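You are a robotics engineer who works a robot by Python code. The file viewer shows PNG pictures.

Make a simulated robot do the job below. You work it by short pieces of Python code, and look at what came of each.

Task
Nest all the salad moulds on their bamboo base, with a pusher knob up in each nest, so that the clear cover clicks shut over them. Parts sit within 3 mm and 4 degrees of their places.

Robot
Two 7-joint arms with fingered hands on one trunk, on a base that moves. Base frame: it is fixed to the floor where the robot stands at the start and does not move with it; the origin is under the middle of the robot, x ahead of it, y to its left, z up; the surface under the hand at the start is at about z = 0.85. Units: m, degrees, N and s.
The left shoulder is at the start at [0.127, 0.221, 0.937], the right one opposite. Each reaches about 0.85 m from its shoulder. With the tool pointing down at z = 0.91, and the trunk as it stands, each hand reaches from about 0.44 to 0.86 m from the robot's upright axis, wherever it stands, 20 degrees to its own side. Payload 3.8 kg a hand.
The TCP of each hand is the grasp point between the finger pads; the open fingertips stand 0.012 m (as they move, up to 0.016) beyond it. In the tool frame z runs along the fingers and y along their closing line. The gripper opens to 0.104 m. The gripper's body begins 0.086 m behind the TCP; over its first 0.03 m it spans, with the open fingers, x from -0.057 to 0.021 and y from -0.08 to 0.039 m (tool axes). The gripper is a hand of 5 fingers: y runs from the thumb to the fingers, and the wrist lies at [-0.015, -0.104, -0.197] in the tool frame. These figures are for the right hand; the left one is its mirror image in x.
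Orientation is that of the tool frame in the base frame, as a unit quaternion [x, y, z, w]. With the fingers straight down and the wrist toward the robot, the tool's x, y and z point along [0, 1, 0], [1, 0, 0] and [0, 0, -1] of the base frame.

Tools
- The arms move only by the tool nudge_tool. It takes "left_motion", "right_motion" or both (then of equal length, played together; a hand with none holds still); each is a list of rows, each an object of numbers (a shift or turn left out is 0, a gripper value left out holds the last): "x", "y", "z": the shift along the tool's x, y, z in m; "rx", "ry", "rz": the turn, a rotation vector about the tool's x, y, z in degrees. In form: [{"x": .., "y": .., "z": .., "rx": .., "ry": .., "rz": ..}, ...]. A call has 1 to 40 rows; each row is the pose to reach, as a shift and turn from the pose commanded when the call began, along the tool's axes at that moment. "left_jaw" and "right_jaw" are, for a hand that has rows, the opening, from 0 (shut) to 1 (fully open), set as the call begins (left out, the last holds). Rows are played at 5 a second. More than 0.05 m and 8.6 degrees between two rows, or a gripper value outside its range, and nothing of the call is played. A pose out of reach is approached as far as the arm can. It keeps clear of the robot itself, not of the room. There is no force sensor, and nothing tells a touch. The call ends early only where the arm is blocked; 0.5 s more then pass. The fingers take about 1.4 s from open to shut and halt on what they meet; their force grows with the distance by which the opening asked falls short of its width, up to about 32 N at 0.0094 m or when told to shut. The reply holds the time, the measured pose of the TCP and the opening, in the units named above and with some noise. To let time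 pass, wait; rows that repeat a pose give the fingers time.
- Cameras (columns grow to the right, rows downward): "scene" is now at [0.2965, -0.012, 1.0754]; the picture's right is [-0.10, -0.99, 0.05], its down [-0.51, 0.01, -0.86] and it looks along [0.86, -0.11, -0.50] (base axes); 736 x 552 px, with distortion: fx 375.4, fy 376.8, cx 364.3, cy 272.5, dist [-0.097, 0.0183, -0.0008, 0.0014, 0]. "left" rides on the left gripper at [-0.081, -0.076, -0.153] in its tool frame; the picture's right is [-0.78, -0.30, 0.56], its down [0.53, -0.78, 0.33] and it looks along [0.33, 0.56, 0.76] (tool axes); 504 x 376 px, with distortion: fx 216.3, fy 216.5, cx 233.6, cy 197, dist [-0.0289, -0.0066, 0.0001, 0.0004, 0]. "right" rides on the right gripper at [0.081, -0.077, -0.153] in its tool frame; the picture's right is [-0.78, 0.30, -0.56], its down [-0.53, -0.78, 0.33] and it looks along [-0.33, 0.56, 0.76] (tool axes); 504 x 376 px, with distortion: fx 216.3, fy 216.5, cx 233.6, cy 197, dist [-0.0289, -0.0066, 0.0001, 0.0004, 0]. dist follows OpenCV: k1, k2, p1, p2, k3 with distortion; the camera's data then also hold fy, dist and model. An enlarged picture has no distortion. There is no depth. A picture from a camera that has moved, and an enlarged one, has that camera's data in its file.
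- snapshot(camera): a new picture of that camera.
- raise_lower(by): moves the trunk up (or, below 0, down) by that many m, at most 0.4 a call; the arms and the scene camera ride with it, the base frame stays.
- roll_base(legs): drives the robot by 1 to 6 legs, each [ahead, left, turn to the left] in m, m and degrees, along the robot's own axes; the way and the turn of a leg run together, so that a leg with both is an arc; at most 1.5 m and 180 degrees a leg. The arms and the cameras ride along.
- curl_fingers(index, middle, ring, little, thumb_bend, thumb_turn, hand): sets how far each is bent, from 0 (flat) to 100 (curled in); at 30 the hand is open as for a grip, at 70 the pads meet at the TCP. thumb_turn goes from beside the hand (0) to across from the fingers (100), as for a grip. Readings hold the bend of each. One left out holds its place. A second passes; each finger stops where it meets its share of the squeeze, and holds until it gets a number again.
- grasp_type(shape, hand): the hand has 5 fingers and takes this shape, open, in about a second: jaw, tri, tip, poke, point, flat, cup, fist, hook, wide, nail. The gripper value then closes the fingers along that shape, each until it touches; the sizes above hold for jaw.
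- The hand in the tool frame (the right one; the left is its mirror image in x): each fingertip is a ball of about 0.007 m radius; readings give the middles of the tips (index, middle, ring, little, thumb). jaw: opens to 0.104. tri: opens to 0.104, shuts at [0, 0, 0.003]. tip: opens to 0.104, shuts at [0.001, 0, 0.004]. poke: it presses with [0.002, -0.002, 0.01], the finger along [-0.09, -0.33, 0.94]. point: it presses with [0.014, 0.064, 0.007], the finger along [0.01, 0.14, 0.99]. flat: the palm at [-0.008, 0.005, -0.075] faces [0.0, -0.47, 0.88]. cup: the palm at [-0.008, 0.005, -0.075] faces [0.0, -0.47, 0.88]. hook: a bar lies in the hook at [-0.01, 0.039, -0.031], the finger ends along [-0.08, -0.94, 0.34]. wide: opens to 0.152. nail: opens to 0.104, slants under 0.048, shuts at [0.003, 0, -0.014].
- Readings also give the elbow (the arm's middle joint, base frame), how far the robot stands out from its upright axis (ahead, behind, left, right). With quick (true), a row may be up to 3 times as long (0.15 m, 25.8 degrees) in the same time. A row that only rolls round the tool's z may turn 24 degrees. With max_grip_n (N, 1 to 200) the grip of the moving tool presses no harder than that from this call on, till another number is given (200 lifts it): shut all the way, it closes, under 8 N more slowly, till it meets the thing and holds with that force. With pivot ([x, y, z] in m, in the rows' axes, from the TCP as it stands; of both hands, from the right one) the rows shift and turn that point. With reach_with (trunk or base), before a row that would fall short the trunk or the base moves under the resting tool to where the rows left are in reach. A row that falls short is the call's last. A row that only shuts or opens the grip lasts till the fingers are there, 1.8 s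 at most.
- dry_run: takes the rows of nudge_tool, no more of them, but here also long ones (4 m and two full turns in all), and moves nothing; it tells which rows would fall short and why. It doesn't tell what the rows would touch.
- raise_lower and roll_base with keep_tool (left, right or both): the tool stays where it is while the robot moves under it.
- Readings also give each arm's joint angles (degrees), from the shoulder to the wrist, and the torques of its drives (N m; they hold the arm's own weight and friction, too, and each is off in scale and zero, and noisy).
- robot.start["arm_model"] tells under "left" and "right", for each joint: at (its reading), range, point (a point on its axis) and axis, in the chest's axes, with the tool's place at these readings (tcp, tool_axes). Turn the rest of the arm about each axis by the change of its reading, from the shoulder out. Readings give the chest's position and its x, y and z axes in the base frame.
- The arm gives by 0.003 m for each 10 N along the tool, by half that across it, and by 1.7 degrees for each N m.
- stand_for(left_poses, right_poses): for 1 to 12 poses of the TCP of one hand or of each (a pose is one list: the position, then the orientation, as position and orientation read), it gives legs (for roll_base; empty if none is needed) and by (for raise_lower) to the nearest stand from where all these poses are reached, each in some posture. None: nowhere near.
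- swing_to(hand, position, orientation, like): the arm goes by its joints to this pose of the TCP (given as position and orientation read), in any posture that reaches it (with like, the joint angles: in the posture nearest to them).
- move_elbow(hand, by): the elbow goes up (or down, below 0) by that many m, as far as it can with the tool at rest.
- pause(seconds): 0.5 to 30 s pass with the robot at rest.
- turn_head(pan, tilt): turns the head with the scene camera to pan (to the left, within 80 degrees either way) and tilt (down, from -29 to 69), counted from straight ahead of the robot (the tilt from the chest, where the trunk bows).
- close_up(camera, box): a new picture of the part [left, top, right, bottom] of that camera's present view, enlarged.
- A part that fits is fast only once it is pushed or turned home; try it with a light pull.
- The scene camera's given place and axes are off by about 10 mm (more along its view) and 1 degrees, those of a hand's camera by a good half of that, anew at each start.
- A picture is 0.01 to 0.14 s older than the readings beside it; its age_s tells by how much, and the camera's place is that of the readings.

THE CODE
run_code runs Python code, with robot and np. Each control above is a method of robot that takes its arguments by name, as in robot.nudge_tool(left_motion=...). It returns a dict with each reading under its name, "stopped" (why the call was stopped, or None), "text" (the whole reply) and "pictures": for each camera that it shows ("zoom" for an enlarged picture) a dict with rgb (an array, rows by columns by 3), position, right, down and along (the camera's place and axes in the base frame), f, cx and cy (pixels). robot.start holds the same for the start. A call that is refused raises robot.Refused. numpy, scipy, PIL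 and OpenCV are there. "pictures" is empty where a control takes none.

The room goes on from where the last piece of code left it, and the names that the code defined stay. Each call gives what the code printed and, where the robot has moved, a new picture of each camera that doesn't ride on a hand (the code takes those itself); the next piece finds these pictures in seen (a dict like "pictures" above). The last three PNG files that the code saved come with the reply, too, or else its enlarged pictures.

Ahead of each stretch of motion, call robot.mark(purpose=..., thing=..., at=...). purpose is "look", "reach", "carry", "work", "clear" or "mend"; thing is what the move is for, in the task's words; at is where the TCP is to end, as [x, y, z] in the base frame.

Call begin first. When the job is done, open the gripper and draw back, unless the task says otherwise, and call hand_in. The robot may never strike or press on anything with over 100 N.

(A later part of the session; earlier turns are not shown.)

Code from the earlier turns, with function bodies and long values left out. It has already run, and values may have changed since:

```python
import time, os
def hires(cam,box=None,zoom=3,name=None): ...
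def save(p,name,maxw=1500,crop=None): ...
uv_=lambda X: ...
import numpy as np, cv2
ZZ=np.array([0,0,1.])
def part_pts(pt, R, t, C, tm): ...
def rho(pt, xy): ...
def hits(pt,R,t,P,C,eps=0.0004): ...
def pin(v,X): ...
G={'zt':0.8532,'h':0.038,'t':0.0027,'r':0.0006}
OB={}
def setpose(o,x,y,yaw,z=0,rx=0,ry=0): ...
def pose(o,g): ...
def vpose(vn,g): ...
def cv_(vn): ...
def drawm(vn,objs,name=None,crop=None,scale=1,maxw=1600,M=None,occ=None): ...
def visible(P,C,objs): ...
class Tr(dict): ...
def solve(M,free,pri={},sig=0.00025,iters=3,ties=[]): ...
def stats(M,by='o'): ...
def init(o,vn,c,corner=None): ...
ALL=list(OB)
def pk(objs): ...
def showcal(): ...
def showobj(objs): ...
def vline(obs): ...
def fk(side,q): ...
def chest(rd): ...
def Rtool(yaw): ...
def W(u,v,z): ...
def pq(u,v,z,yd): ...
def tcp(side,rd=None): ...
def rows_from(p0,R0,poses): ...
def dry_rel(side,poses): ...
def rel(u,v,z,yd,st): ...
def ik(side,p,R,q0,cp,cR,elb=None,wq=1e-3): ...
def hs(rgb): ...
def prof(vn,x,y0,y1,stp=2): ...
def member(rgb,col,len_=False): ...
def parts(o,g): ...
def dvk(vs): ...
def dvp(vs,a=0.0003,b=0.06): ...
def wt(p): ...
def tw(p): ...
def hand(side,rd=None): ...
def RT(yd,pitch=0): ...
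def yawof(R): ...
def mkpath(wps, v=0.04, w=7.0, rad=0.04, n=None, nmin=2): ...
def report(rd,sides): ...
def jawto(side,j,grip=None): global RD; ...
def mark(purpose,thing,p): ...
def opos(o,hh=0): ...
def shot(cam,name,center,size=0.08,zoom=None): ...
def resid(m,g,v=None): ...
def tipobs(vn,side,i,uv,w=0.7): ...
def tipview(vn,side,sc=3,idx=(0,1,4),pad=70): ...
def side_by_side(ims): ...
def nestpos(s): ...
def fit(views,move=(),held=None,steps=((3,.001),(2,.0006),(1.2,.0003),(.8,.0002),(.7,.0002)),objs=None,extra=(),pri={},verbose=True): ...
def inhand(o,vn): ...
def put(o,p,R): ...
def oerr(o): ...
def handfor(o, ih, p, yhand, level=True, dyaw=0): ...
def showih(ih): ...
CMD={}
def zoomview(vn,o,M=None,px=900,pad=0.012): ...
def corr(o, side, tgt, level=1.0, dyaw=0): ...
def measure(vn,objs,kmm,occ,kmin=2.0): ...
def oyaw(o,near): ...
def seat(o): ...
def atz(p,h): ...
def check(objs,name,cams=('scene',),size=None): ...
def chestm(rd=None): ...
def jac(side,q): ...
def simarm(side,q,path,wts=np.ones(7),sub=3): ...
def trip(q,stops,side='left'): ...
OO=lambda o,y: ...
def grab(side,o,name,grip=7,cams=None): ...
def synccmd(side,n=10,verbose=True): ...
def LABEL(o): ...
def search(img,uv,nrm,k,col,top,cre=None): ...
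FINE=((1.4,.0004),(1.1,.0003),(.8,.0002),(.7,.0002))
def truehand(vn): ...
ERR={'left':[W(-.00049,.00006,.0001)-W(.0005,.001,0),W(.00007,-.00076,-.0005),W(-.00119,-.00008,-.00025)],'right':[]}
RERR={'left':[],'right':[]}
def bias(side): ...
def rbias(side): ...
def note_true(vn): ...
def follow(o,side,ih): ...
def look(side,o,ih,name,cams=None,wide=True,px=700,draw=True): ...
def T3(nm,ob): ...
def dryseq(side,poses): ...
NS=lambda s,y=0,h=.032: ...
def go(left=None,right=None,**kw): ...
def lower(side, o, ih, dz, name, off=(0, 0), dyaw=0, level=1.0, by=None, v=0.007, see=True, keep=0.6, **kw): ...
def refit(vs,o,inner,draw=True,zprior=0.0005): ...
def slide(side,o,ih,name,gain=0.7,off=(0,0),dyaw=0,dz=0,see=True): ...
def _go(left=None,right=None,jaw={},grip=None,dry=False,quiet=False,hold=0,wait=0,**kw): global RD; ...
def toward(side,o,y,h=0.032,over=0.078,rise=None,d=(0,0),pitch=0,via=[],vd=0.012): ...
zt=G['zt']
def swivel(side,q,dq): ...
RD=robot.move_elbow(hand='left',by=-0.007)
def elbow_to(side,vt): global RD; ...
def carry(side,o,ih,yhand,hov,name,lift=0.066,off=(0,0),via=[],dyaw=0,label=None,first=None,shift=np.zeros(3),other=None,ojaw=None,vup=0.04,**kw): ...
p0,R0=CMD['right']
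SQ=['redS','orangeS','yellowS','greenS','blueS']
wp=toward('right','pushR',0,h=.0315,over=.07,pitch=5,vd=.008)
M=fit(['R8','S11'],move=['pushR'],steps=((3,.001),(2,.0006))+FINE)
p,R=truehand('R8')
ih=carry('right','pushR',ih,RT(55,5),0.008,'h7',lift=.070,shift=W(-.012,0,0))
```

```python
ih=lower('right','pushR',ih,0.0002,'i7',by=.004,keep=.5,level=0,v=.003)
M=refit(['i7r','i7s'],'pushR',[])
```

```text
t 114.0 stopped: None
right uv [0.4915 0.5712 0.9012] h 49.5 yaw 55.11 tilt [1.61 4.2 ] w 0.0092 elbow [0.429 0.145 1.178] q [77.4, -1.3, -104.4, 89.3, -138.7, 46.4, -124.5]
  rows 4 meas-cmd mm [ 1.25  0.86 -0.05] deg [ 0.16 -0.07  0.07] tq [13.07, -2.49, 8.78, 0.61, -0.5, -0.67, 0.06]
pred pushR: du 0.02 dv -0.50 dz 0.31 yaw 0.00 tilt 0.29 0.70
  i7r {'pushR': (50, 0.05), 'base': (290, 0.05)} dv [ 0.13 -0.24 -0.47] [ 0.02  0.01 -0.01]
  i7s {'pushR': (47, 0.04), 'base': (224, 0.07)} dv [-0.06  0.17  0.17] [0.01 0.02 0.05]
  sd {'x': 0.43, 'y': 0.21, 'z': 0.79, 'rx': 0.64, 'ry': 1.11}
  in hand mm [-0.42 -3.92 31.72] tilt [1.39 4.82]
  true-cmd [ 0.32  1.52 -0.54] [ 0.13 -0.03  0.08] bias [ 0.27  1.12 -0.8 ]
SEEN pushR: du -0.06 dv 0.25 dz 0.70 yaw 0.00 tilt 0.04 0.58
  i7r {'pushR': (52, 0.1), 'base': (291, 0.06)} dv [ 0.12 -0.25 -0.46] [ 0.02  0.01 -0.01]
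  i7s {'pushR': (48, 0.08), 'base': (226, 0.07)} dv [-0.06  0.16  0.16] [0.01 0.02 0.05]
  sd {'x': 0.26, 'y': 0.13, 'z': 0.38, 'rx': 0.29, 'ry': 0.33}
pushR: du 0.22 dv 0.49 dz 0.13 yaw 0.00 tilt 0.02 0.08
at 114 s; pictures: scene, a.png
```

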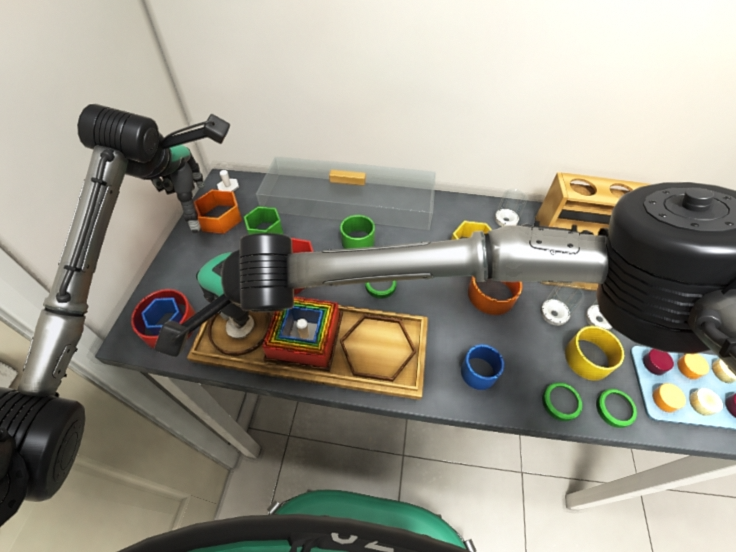

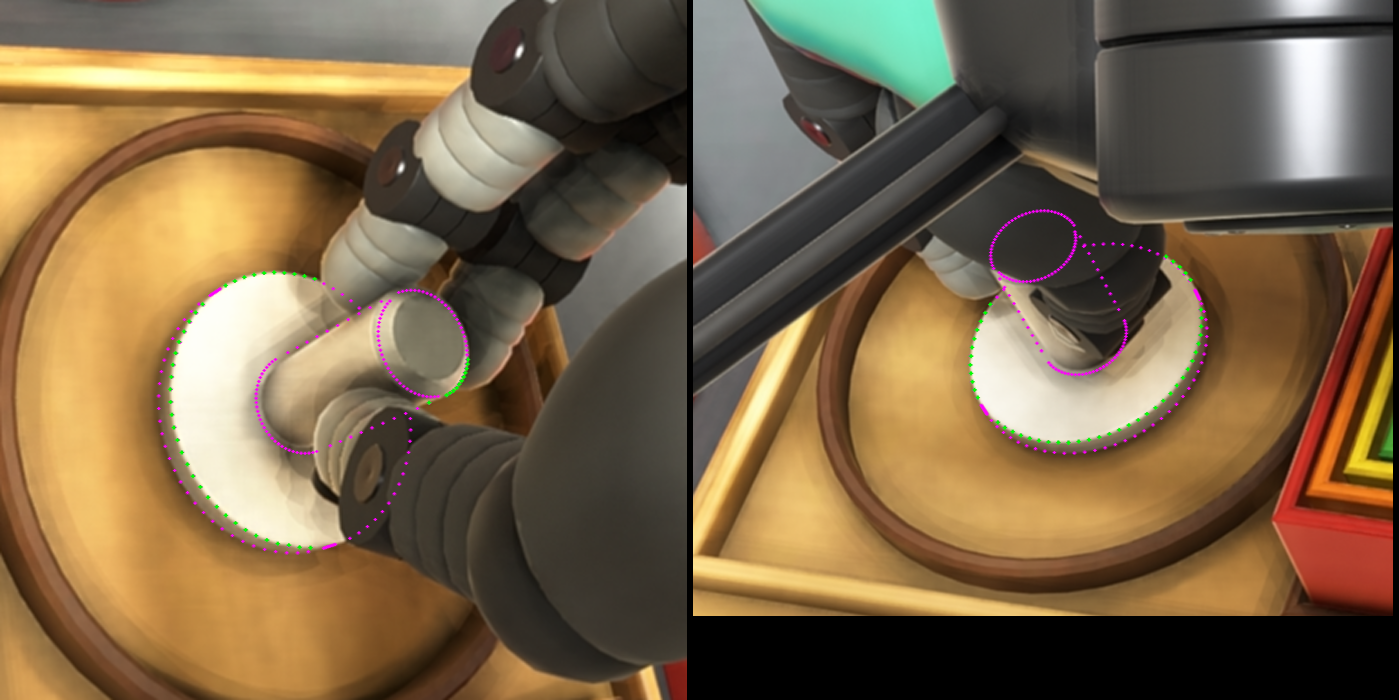

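```python
seat('pushR')
def locate(objs,name,cam='scene',center=None,size=[.07,.07,.025]):
    shot(cam,name,opos(objs[0],.02) if center is None else center,size)
    M=fit([name],move=objs,steps=((4,.0015),(3,.001),(2,.0006))+FINE);showobj(objs);return M
locate(['blueR'],'p8',size=[.07,.11,.025])
mark('reach',LABEL('blueR'),opos('blueR',.032))
go(right=toward('right','blueR',45,rise=.092,over=.085),jaw={'right':.64},wait=2,rad=.018)
M,vs=check(['pushR'],'c7');save(zoomview(vs[0],'pushR',M,500,pad=.03),'b')
ih=grab('right','blueR','g8');note_true('g8r')
```

```text
p8 {'blueR': (127, 0.02), 'base': (142, 0.03)} dv [ 0.   -0.05  0.02] [ 0.01 -0.   -0.01]
blueR [0.5217 0.0093 0.8517] [0.479  0.2068] 22.33
t 119.9 stopped: None
right uv [0.478  0.2069 0.8837] h 32.0 yaw 44.93 tilt [-0.25 -0.07] w 0.0673 elbow [ 0.284 -0.145  1.222] q [82.3, 66.3, -115.0, 129.5, -141.0, 35.2, -140.2]
  rows 19 meas-cmd mm [-0.78  1.16 -0.79] deg [-0.1   0.22 -0.1 ] tq [9.22, 1.28, 7.17, 1.51, -0.31, -0.78, 0.0]
  c7s {'pushR': (96, 0.13), 'base': (367, 0.03)} dv [-0.14  0.61 -0.04] [0.07 0.03 0.01]
pushR: du 0.01 dv 1.31 dz 0.00 yaw 0.00 tilt 0.00 0.00
t 121.4 stopped: None
right uv [0.4779 0.2059 0.8849] h 33.2 yaw 45.02 tilt [-0.25 -0.07] w 0.0458 elbow [ 0.282 -0.145  1.221] q [82.3, 66.3, -115.0, 129.4, -141.0, 35.1, -140.3]
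  tips [[0.0096, 0.0291, 0.0046], [-0.009, 0.0286, 0.0042], [0.0001, -0.0313, 0.0032]] [53.0, 54.0, 96.0, 97.0, 51.0, 100.0]
  g8r {'blueR': (89, 0.06), 'base': (57, 0.1)} dv [-1.21  0.29  0.94] [-0.05 -0.12 -0.05]
  g8s {'blueR': (92, 0.17), 'base': (51, 0.04)} dv [ 0.06 -0.13  0.13] [ 0.03 -0.02 -0.02]
  sd {'x': 0.39, 'y': 0.23, 'z': 0.37, 'rx': 0.26, 'ry': 0.21}
  in hand mm [-0.75 -1.63 32.03] tilt [-0.41  0.05]
blueR [0.5199 0.0078 0.8505] [0.4779 0.2048] 22.33
blueR: du -11.70 dv -365.69 dz -17.56 yaw 0.00 tilt 0.57 -0.19
  true-cmd [-0.07  0.77 -1.94] [-0.1   0.22  0.03] bias [ 0.41  0.96 -1.02]
at 121 s; pictures: scene, b.png, a.png
```

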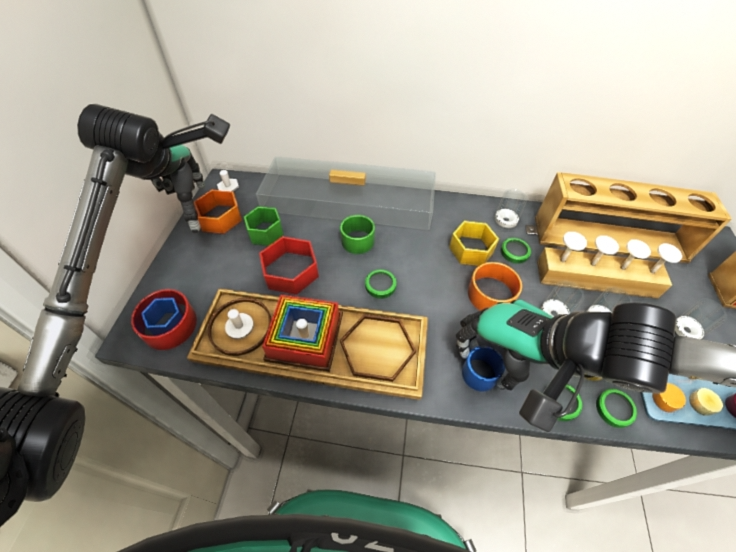

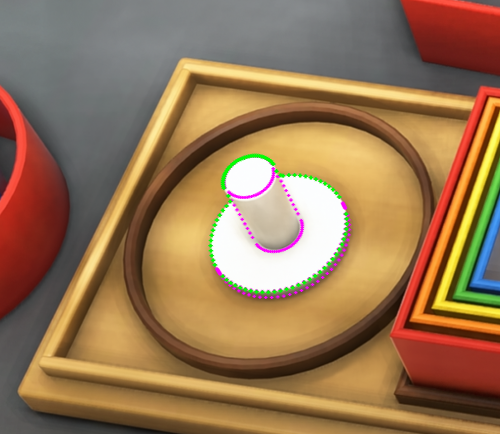

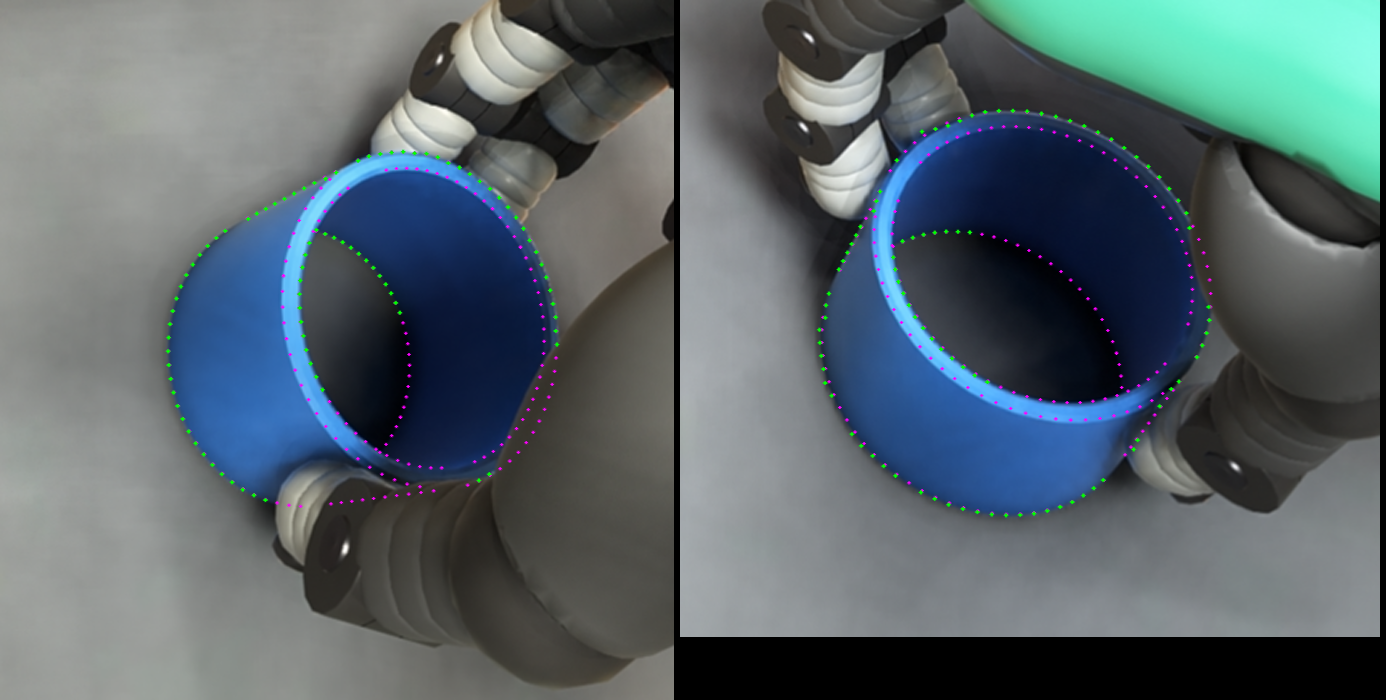

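```python
def rebase(name,box=[135,150,520,410],extra=[]):
    a=hires('scene',box,5,name);a['stand']=1;a['rd']=RD
    nested=[o for o in ALL if OB[o]=='base' and not (o.startswith('push') and OB['blue'+o[-1]]=='base')]
    b0=[G['base.x'],G['base.y'],G['base.yaw']]
    M=fit([name],move=['base']+nested+extra,objs=[o for o in ALL if OB[o]!='held' and o!='cover'],steps=((2,.0006),)+FINE,verbose=False)
    print('base moved',uv_(np.array([G['base.x']-b0[0],G['base.y']-b0[1],0]))*1000,np.degrees(G['base.yaw']-b0[2]),'dv',np.array([G[f'dv.{name}.{i}']*1000 for i in range(3)]).round(2),np.degrees([G[f'dv.{name}.{i}'] for i in range(3,6)]).round(3));print(stats(M))
    for o in nested: print(oerr(o))
    return M
M=rebase('w1')
M=fit(['g8r','g8s'],held='blueR',steps=FINE);ih=inhand('blueR','g8r');showih(ih);print(oerr('blueR'));ERR['right'].pop();RERR['right'].pop();note_true('g8r')
_=save(zoomview('w1','pushR',None,900,pad=.035),'a')
```

```text
base moved [ 0.0126 -0.0044  0.    ] 0.00704665487516394 dv [-0.01  0.11  0.26] [0.019 0.002 0.004]
{'redS': (88, 0.06), 'orangeR': (66, 0.02), 'yellowS': (72, 0.01), 'yellowH': (137, 0.04), 'greenR': (126, 0.07), 'greenS': (71, 0.05), 'redH': (144, 0.03), 'greenH': (117, 0.06), 'blueS': (79, 0.06), 'orangeS': (72, 0.03), 'orangeH': (111, 0.14), 'redR': (118, 0.05), 'blueH': (80, 0.04), 'pushS': (56, 0.13), 'pushH': (91, 0.12), 'pushR': (95, 0.13), 'base': (796, 0.03)}
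redS: du -0.81 dv -0.07 dz 0.00 yaw -0.26 tilt 0.00 0.00
yellowS: du 0.70 dv 0.02 dz 0.00 yaw 0.11 tilt 0.00 0.00
greenS: du 0.28 dv -0.40 dz 0.00 yaw 0.04 tilt 0.00 0.00
blueS: du 0.32 dv 0.32 dz 0.00 yaw 0.12 tilt 0.00 0.00
orangeS: du 0.18 dv 0.48 dz 0.00 yaw -0.00 tilt 0.00 0.00
pushR: du 0.08 dv 1.30 dz 0.00 yaw 0.00 tilt 0.00 0.00
  g8r {'blueR': (91, 0.05), 'base': (57, 0.09)} dv [-1.19  0.29  0.95] [-0.05 -0.12 -0.06]
  g8s {'blueR': (91, 0.16), 'base': (51, 0.04)} dv [ 0.05 -0.11  0.07] [ 0.02 -0.02 -0.02]
  sd {'x': 0.39, 'y': 0.23, 'z': 0.36, 'rx': 0.26, 'ry': 0.21}
  in hand mm [-0.71 -1.69 31.96] tilt [-0.46  0.05]
blueR: du -11.76 dv -365.70 dz -17.49 yaw 0.00 tilt 0.61 -0.22
  true-cmd [-0.06  0.76 -1.95] [-0.11  0.22  0.03] bias [ 0.41  0.96 -1.02]
at 121 s; pictures: a.png
```

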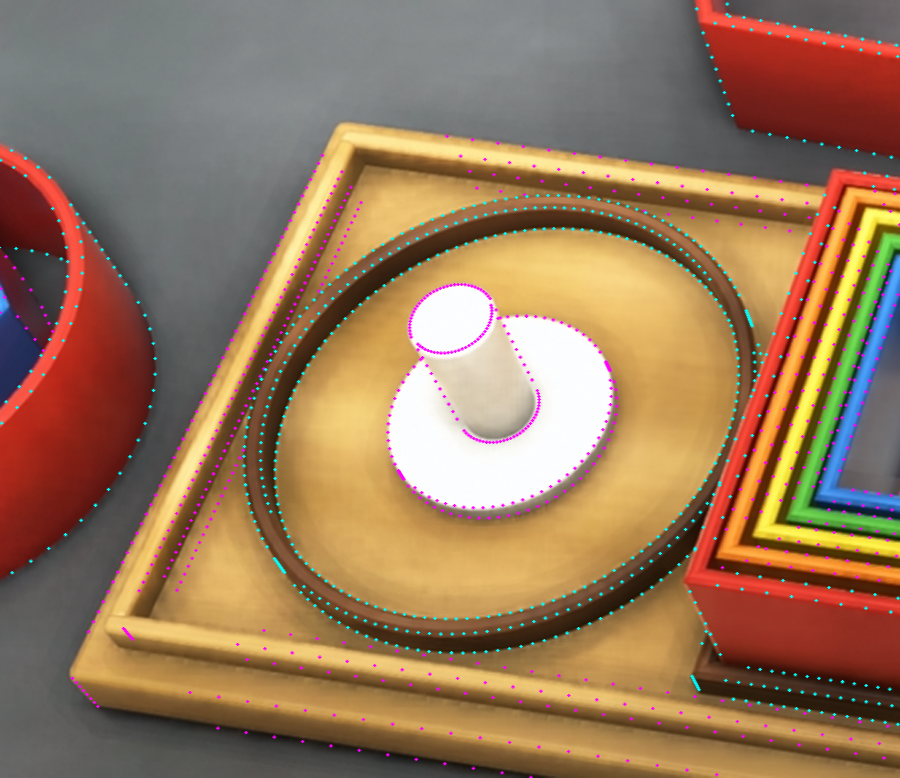

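```python
ih=carry('right','blueR',ih,55,0.012,'h8',lift=.070,off=(0,.0007))
```

```text
t 126.1 stopped: None
right uv [0.4892 0.5714 0.9143] h 62.6 yaw 54.60 tilt [ 0.42 -0.39] w 0.0447 elbow [0.414 0.151 1.138] q [68.8, -2.5, -93.0, 87.6, -138.3, 58.7, -136.9]
  rows 21 meas-cmd mm [-0.12 -0.67  1.24] deg [-0.19  0.02 -0.41] tq [13.79, -3.44, 8.96, 2.63, -0.47, -0.59, 0.05]
pred blueR: du -0.00 dv 0.70 dz 12.00 yaw 0.00 tilt 0.00 0.00
  h8r {'blueR': (88, 0.04), 'base': (265, 0.06)} dv [-1.12 -0.08  0.34] [-0.   -0.07  0.18]
  h8s {'blueR': (85, 0.04), 'base': (283, 0.03)} dv [ 0.13  0.03 -0.01] [0.01 0.01 0.01]
  sd {'x': 0.23, 'y': 0.13, 'z': 0.32, 'rx': 0.21, 'ry': 0.2}
  in hand mm [-0.93 -2.25 31.55] tilt [ 0.04 -0.32]
  true-cmd [-0.41  0.69 -0.18] [-0.2   0.1  -0.34] bias [ 0.32  1.05 -0.81]
SEEN blueR: du -1.01 dv -0.25 dz 13.26 yaw 0.00 tilt -0.56 0.17
at 126 s; pictures: scene, a.png
```

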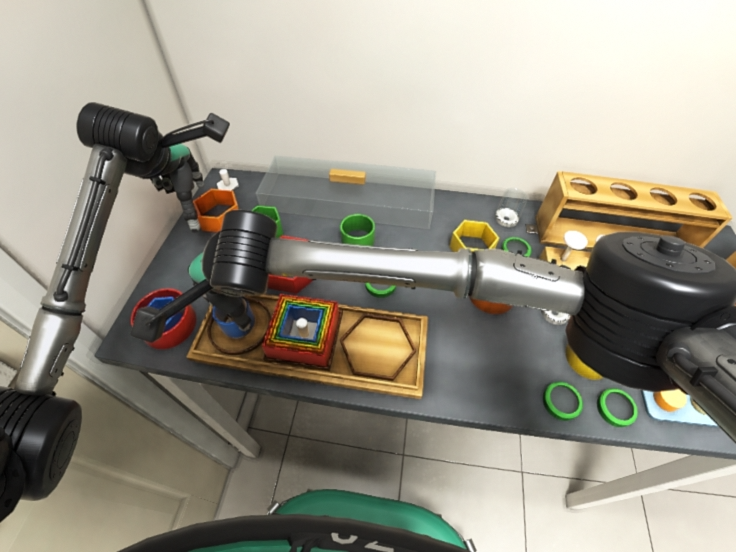

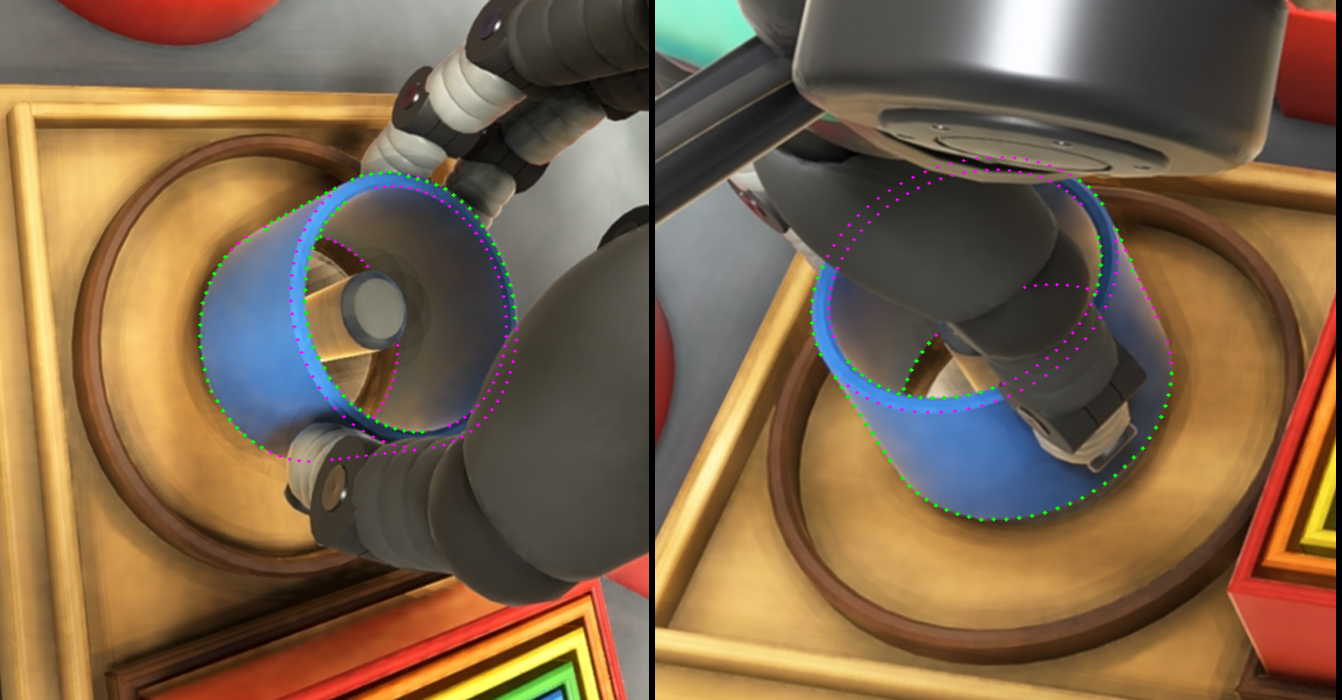

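```python
ih=lower('right','blueR',ih,0.0002,'i8',off=(0,.0007),by=.009,keep=.5,level=.7,v=.004)
M=refit(['i8r','i8s'],'blueR',[])
```

```text
t 127.3 stopped: None
right uv [0.489  0.5722 0.9017] h 50.0 yaw 54.95 tilt [ 0.1  -0.13] w 0.0447 elbow [0.412 0.151 1.134] q [67.8, -2.7, -94.0, 86.2, -138.7, 56.7, -137.3]
  rows 5 meas-cmd mm [-1.2  -0.6   1.39] deg [-0.04 -0.06 -0.05] tq [12.78, -3.57, 8.11, 1.84, -0.43, -0.81, 0.01]
pred blueR: du 0.40 dv 0.96 dz -0.12 yaw 0.00 tilt -0.21 -0.10
  i8r {'blueR': (81, 0.04), 'base': (255, 0.06)} dv [-0.29 -0.48 -0.29] [-0.04 -0.03  0.01]
  i8s {'blueR': (72, 0.04), 'base': (262, 0.05)} dv [-0.13  0.1   0.05] [0.01 0.03 0.01]
  sd {'x': 0.24, 'y': 0.2, 'z': 0.33, 'rx': 0.31, 'ry': 0.22}
  in hand mm [-0.94 -2.28 31.45] tilt [ 0.08 -0.32]
  true-cmd [-1.2   0.88 -0.2 ] [0.   0.03 0.06] bias [-0.11  1.01 -0.67]
SEEN blueR: du -1.12 dv 0.79 dz 0.58 yaw 0.00 tilt -0.26 -0.13
  i8r {'blueR': (81, 0.05), 'base': (255, 0.07)} dv [-0.32 -0.52 -0.25] [-0.05 -0.03  0.01]
  i8s {'blueR': (72, 0.06), 'base': (263, 0.05)} dv [-0.13  0.09  0.06] [0.01 0.03 0.01]
  sd {'x': 0.2, 'y': 0.15, 'z': 0.27, 'rx': 0.23, 'ry': 0.18}
blueR: du -1.05 dv 0.84 dz 0.36 yaw 0.00 tilt -0.18 -0.09
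at 127 s; pictures: scene, a.png
```

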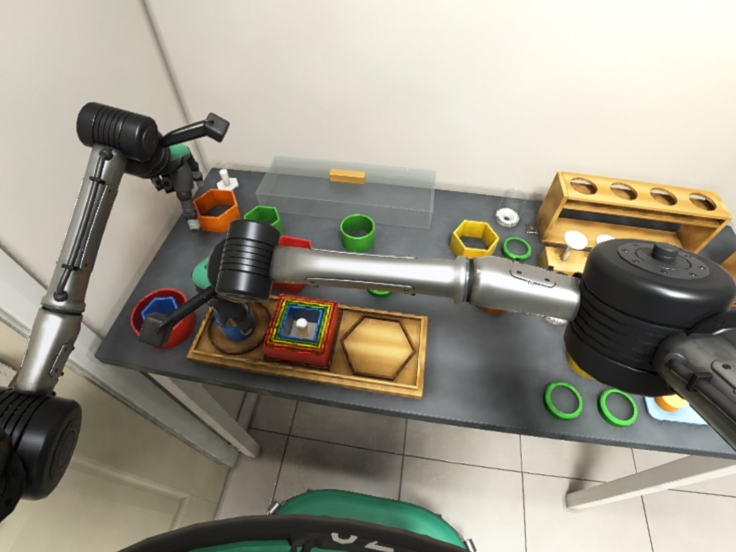

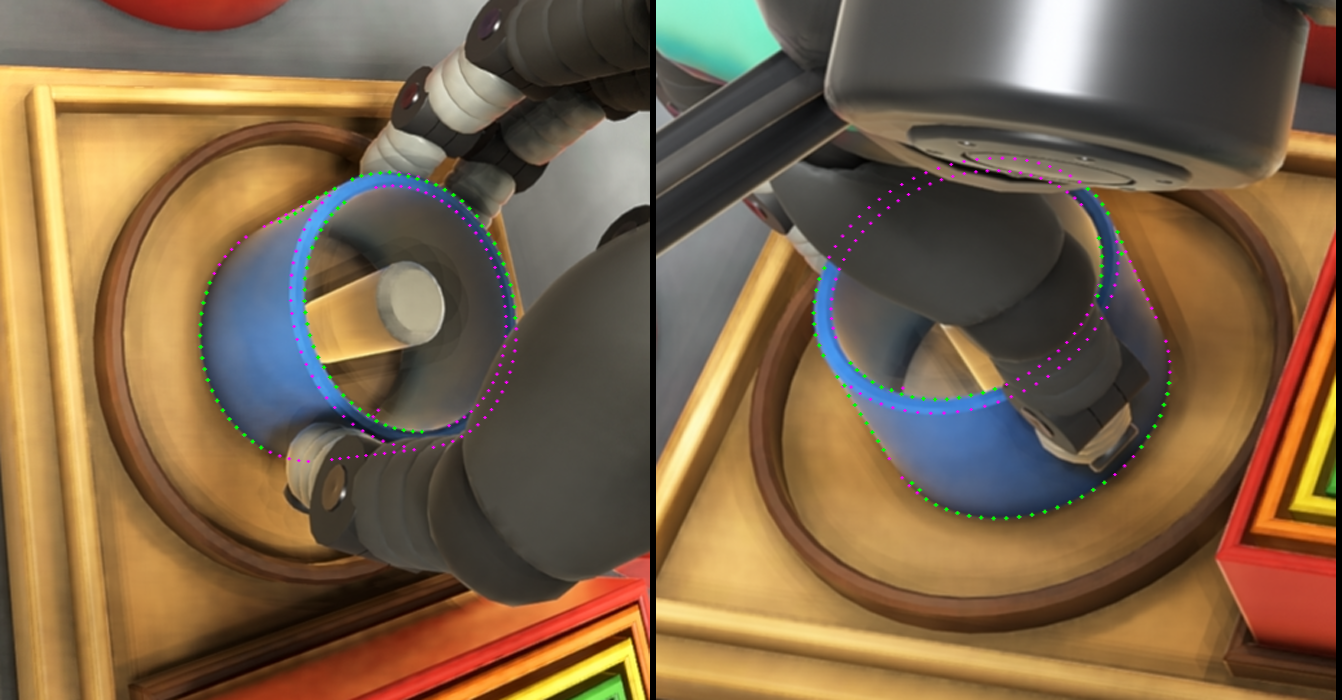

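```python
ih=slide('right','blueR',ih,'k8',gain=.85,off=(0,0))
M=refit(['k8r','k8s'],'blueR',[])
wl=toward('left','greenR',-60,over=.085);wl=[(W(.68,.58,zt+.10),RT(-15))]+wl
o=simarm('left',RD['left_joint angles'],mkpath([CMD['left']]+wl,rad=.018),sub=2);print(o[-1],max(a[1][1] for a in o))
pf=nestpos('R')+ZZ*.032
for yy in (-30,0,20):
    o2=simarm('left',o[-1][0],mkpath([wl[-1][:2],(wl[-1][0]+ZZ*.066,wl[-1][1]),(pf+ZZ*.06,RT(yy)),(pf,RT(yy))]),sub=2);print(yy,o2[-1],max(a[1][1] for a in o2),max(a[0][3] for a in o2))
```

```text
t 127.9 stopped: None
right uv [0.4902 0.572  0.9006] h 48.9 yaw 54.95 tilt [ 0.1  -0.13] w 0.0444 elbow [0.412 0.151 1.134] q [67.8, -2.6, -94.0, 86.1, -138.6, 56.5, -137.5]
  rows 2 meas-cmd mm [-0.9  -0.16  0.29] deg [-0.04 -0.06 -0.05] tq [13.53, -2.95, 8.52, 1.36, -0.33, -0.75, -0.05]
pred blueR: du 0.87 dv 0.19 dz 0.11 yaw 0.00 tilt -0.26 -0.11
  k8r {'blueR': (83, 0.04), 'base': (256, 0.06)} dv [-0.93 -0.75  0.31] [ 0.04 -0.08  0.04]
  k8s {'blueR': (74, 0.04), 'base': (265, 0.03)} dv [ 0.08 -0.06  0.13] [0.   0.   0.02]
  sd {'x': 0.24, 'y': 0.18, 'z': 0.32, 'rx': 0.28, 'ry': 0.22}
  in hand mm [-1.31 -2.28 31.53] tilt [-0.17 -0.24]
  true-cmd [-1.01  1.1  -0.56] [0.01 0.06 0.07] bias [-0.33  1.1  -0.74]
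SEEN blueR: du 0.26 dv 0.09 dz 0.14 yaw 0.00 tilt 0.02 -0.22
  k8r {'blueR': (84, 0.04), 'base': (258, 0.06)} dv [-0.94 -0.77  0.32] [ 0.04 -0.08  0.04]
  k8s {'blueR': (74, 0.04), 'base': (265, 0.03)} dv [ 0.08 -0.06  0.13] [0.   0.   0.02]
  sd {'x': 0.2, 'y': 0.15, 'z': 0.27, 'rx': 0.22, 'ry': 0.18}
blueR: du 0.28 dv 0.04 dz 0.11 yaw 0.00 tilt 0.01 -0.12
(array([ 39.5056,  13.6083, -23.161 ,  70.5745,  49.7591, -73.6868, -43.2986]), array([0.352 , 0.6098, 1.0448])) 0.6811175532874326
-30 (array([-18.54  ,  29.6383,   8.5442, 132.1753,  41.7733, -73.5005, -14.2868]), array([0.0963, 0.705 , 1.0118])) 0.7159262455192287 135.81366140611865
0 (array([-20.0473,  25.1788,   1.0008, 137.8226,  13.1625, -76.5187,  19.1724]), array([0.085 , 0.6816, 1.002 ])) 0.69044669671679 141.6680746560269
20 (array([-16.7662,  22.3305,  -6.632 , 137.9334,  -4.3196, -85.4896,  39.3851]), array([0.0969, 0.6645, 0.9913])) 0.6708030189874173 141.6670324339966
at 128 s; pictures: scene, a.png
```

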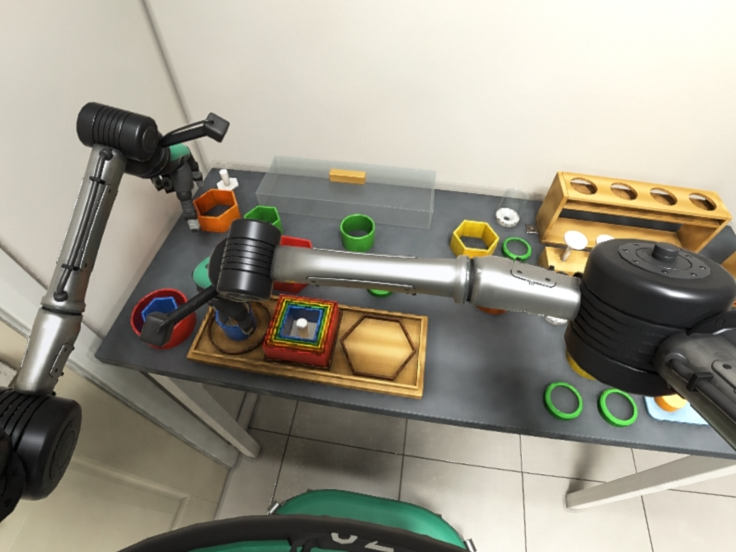

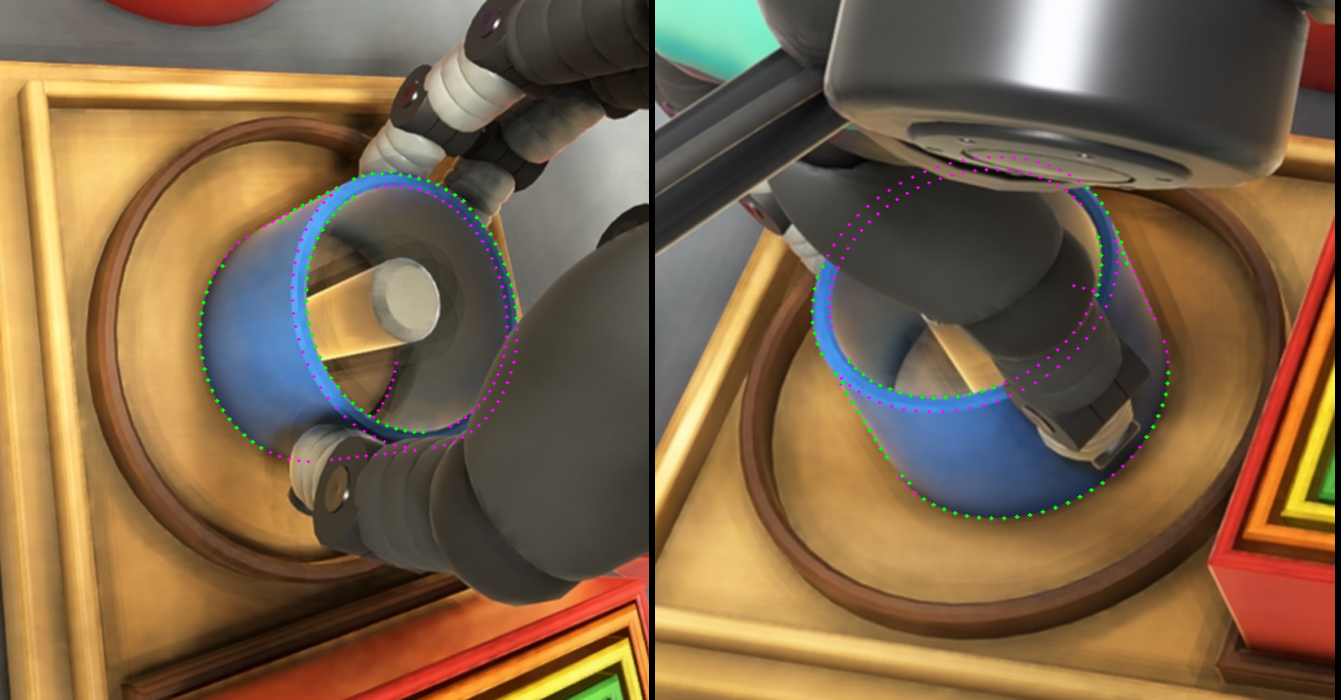

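```python
seat('blueR')
wr=toward('right','yellowR',7,rise=.092,over=.095,pitch=7,h=.031,d=(-.001,0),vd=.008);wr[1]=(wr[1][0]+W(-.006,0,0),wr[1][1])
mark('reach',LABEL('greenR'),opos('greenR',.032))
go(left=wl,right=wr,dry=True,wait=2,rad=.018)
go(left=wl,right=wr,jaw={'left':.72,'right':.78},wait=2,rad=.018)
M,vs=check(['blueR'],'c8');save(zoomview(vs[0],'blueR',M,500,pad=.03),'b')
shot('right','R9',opos('yellowR',0.03)+W(.02,0,0),[.08,.08,.03]);shot('left','L10',opos('greenR',0.02),[.07,.07,.025])
_=save(side_by_side([drawm('R9',ALL),drawm('L10',ALL)]),'a',2000)
```

```text
{'left': 28, 'right': 28} ['every row is in reach']
t 135.5 stopped: None
left uv [0.7058 0.4234 0.884 ] h 32.3 yaw -60.21 tilt [0.1  0.05] w 0.0764 elbow [0.353 0.611 1.044] q [39.4, 14.0, -23.7, 71.3, 50.0, -73.5, -43.1]
right uv [0.5229 0.036  0.8841] h 32.4 yaw 7.12 tilt [7.07 0.77] w 0.083 elbow [ 0.179 -0.178  1.232] q [56.8, 87.5, -91.5, 127.0, -164.4, 35.0, -107.8]
  rows 28 meas-cmd mm [-0.36 -0.53 -0.93] deg [ 0.19 -0.27 -0.33] tq [14.86, 0.49, 3.7, 6.86, 0.43, 0.66, 0.06]
  rows 28 meas-cmd mm [-1.3  -0.27  0.67] deg [-0.11 -0.08  0.11] tq [7.14, 6.17, 7.19, 1.59, -0.49, -0.39, -0.01]
  c8s {'blueR': (112, 0.03), 'base': (334, 0.04)} dv [ 0.13  0.22 -0.05] [0.03 0.01 0.  ]
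blueR: du 0.53 dv 0.06 dz 0.00 yaw 0.00 tilt 0.00 0.00
at 135 s; pictures: scene, b.png, a.png
```

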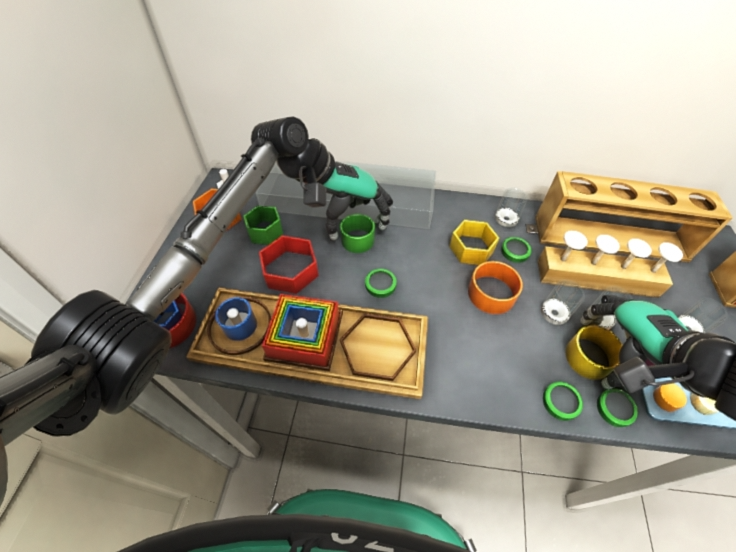

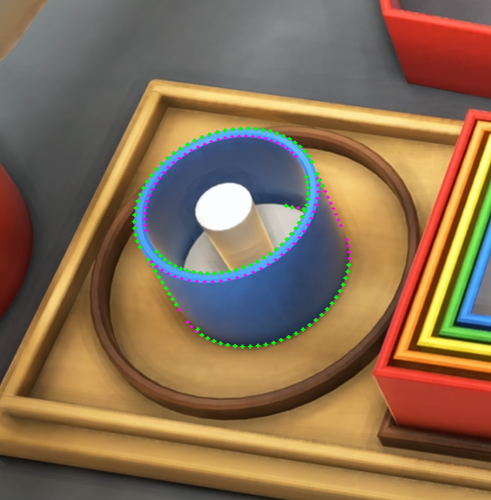

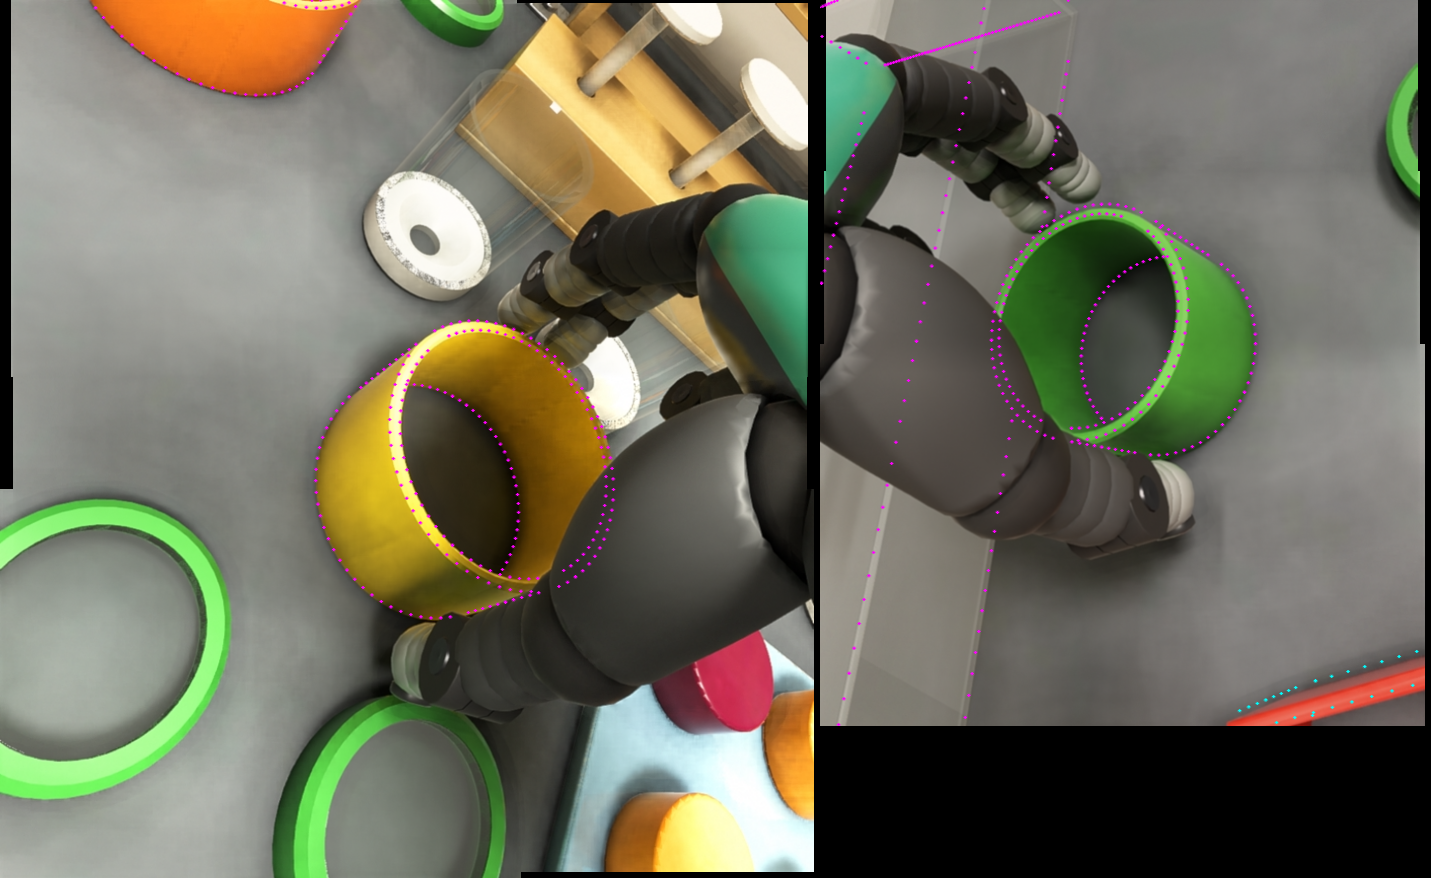

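```python
ih=grab('left','greenR','g9');note_true('g9l');os.replace('a.png','b.png')
assert np.linalg.norm(ih[0][:2])<.007 and abs(ih[0][2]-.032)<.004
ih=carry('left','greenR',ih,20,0.047,'h9',lift=.070,off=(.0003,0))
```

```text
t 137.0 stopped: None
left uv [0.7059 0.4234 0.8837] h 32.0 yaw -60.21 tilt [0.1  0.05] w 0.0562 elbow [0.353 0.611 1.044] q [39.4, 14.0, -23.7, 71.2, 50.0, -73.5, -43.1]
  tips [[-0.0089, 0.0325, 0.0039], [0.0087, 0.0339, 0.0042], [0.0003, -0.0382, 0.0032]] [50.0, 50.0, 96.0, 97.0, 47.0, 100.0]
  g9l {'greenR': (89, 0.02)} dv [ 0.26 -0.9   0.48] [ 0.07 -0.01 -0.06]
  g9s {'greenR': (123, 0.05)} dv [ 0.08 -0.07  0.3 ] [0.01 0.   0.  ]
  sd {'x': 0.3, 'y': 0.17, 'z': 0.36, 'rx': 0.21, 'ry': 0.15}
  in hand mm [ 1.11 -2.38 32.81] tilt [ 0.03 -0.22]
greenR [0.8133 0.1256 0.8518] [0.7046 0.4252] 22.33
greenR: du 214.97 dv -145.27 dz -16.29 yaw 0.00 tilt -0.18 0.27
  true-cmd [-1.36 -1.34 -0.32] [ 0.08 -0.26 -0.22] bias [-0.58 -0.04 -1.27]
t 141.3 stopped: None
left uv [0.4917 0.5708 0.9483] h 96.6 yaw 19.91 tilt [-0.62  0.02] w 0.0536 elbow [0.128 0.669 0.987] q [-10.3, 22.6, -5.5, 142.3, -0.8, -96.2, 37.1]
  rows 19 meas-cmd mm [-1.57  0.51 -0.85] deg [ 0.18  0.17 -0.25] tq [4.73, 2.34, 2.23, 5.94, -0.57, 0.78, 0.1]
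pred greenR: du 0.30 dv -0.00 dz 47.00 yaw 0.00 tilt 0.00 0.00
  h9l {'greenR': (102, 0.05), 'base': (166, 0.08)} dv [ 0.02 -0.81  0.05] [ 0.04 -0.01 -0.08]
  h9s {'greenR': (102, 0.06), 'base': (276, 0.05)} dv [0.13 0.11 0.36] [ 0.02 -0.01  0.  ]
  sd {'x': 0.24, 'y': 0.14, 'z': 0.34, 'rx': 0.18, 'ry': 0.16}
  in hand mm [ 0.71 -2.02 32.96] tilt [0.66 0.05]
  true-cmd [-1.41  0.05 -1.48] [ 0.18  0.19 -0.17] bias [-0.87  0.03 -1.25]
SEEN greenR: du -0.30 dv -0.12 dz 46.65 yaw 0.00 tilt 0.45 0.62
at 141 s; pictures: scene, b.png, a.png
```

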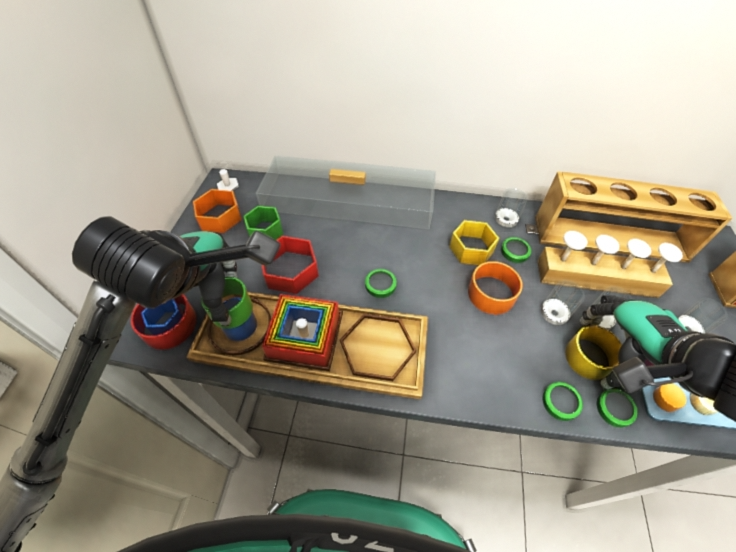

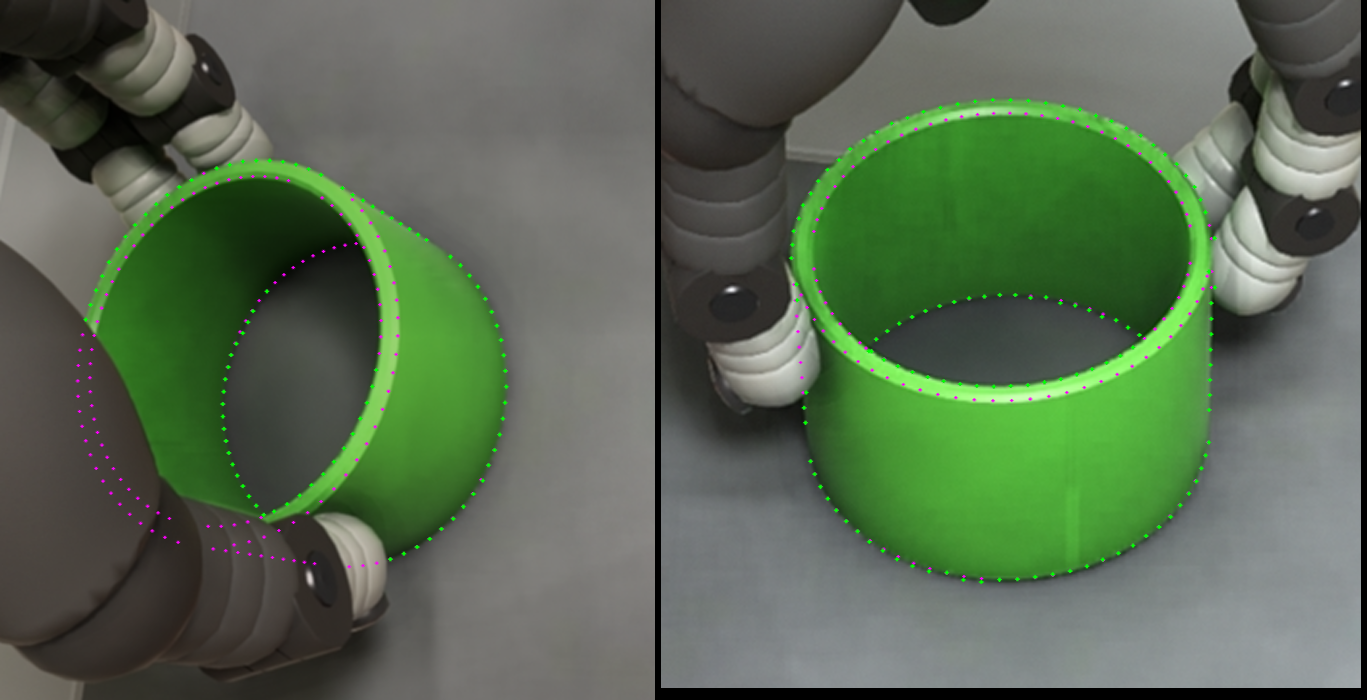

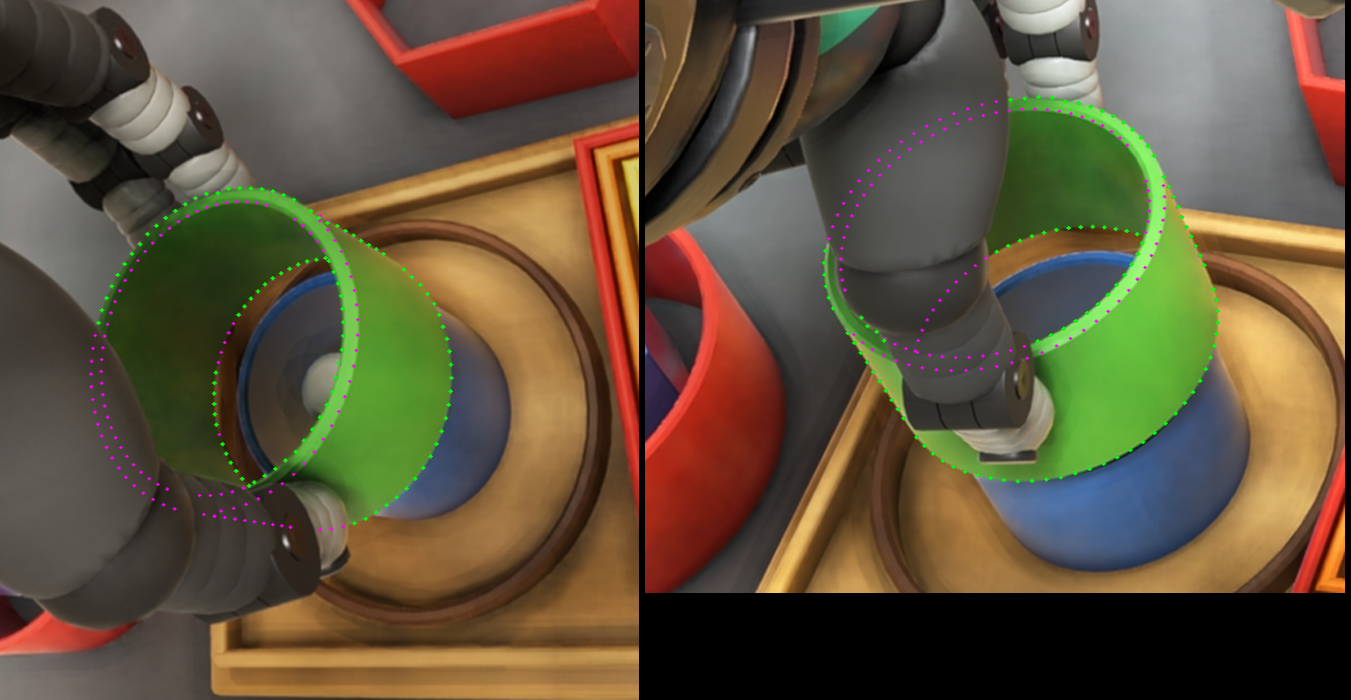

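```python
ih=lower('left','greenR',ih,0.0003,'i9',off=(.0003,0),by=.043,keep=.6,level=.8,v=.008)
M=refit(['i9l','i9s'],'greenR',['blueR'])
```

```text
t 143.3 stopped: None
left uv [0.4947 0.5701 0.902 ] h 50.3 yaw 19.91 tilt [-0.21  0.09] w 0.0548 elbow [0.103 0.666 0.989] q [-15.4, 22.4, -6.9, 137.3, -4.0, -86.3, 39.2]
  rows 9 meas-cmd mm [ 1.26 -0.04 -0.73] deg [-0.24  0.13 -0.25] tq [3.48, 2.22, 2.49, 6.58, -0.46, 0.67, 0.06]
pred greenR: du 0.82 dv -0.06 dz 0.43 yaw 0.00 tilt -0.26 0.18
  i9l {'greenR': (74, 0.04), 'base': (158, 0.05)} dv [0.06 0.82 0.58] [ 0.01 -0.03 -0.12]
  i9s {'greenR': (88, 0.05), 'base': (246, 0.03)} dv [-0.    0.11  0.18] [0.02 0.01 0.01]
  sd {'x': 0.3, 'y': 0.16, 'z': 0.43, 'rx': 0.22, 'ry': 0.24}
  in hand mm [ 1.51 -2.03 33.15] tilt [ 0.04 -0.12]
  true-cmd [ 0.83  0.07 -1.25] [-0.25  0.09 -0.19] bias [-0.69  0.1  -1.39]
SEEN greenR: du 2.09 dv 0.51 dz 0.26 yaw 0.00 tilt 0.04 -0.09
  i9l {'blueR': (55, 0.07), 'greenR': (74, 0.04), 'base': (160, 0.06)} dv [0.08 0.8  0.64] [ 0.   -0.03 -0.11]
  i9s {'blueR': (39, 0.04), 'greenR': (88, 0.06), 'base': (247, 0.04)} dv [-0.03  0.07  0.14] [0.01 0.01 0.01]
  sd {'x': 0.23, 'y': 0.14, 'z': 0.32, 'rx': 0.19, 'ry': 0.2}
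blueR: du 1.12 dv 0.17 dz 0.00 yaw 0.00 tilt 0.00 0.00
greenR: du 2.17 dv 0.57 dz 0.11 yaw 0.00 tilt 0.02 -0.06
at 143 s; pictures: scene, a.png
```

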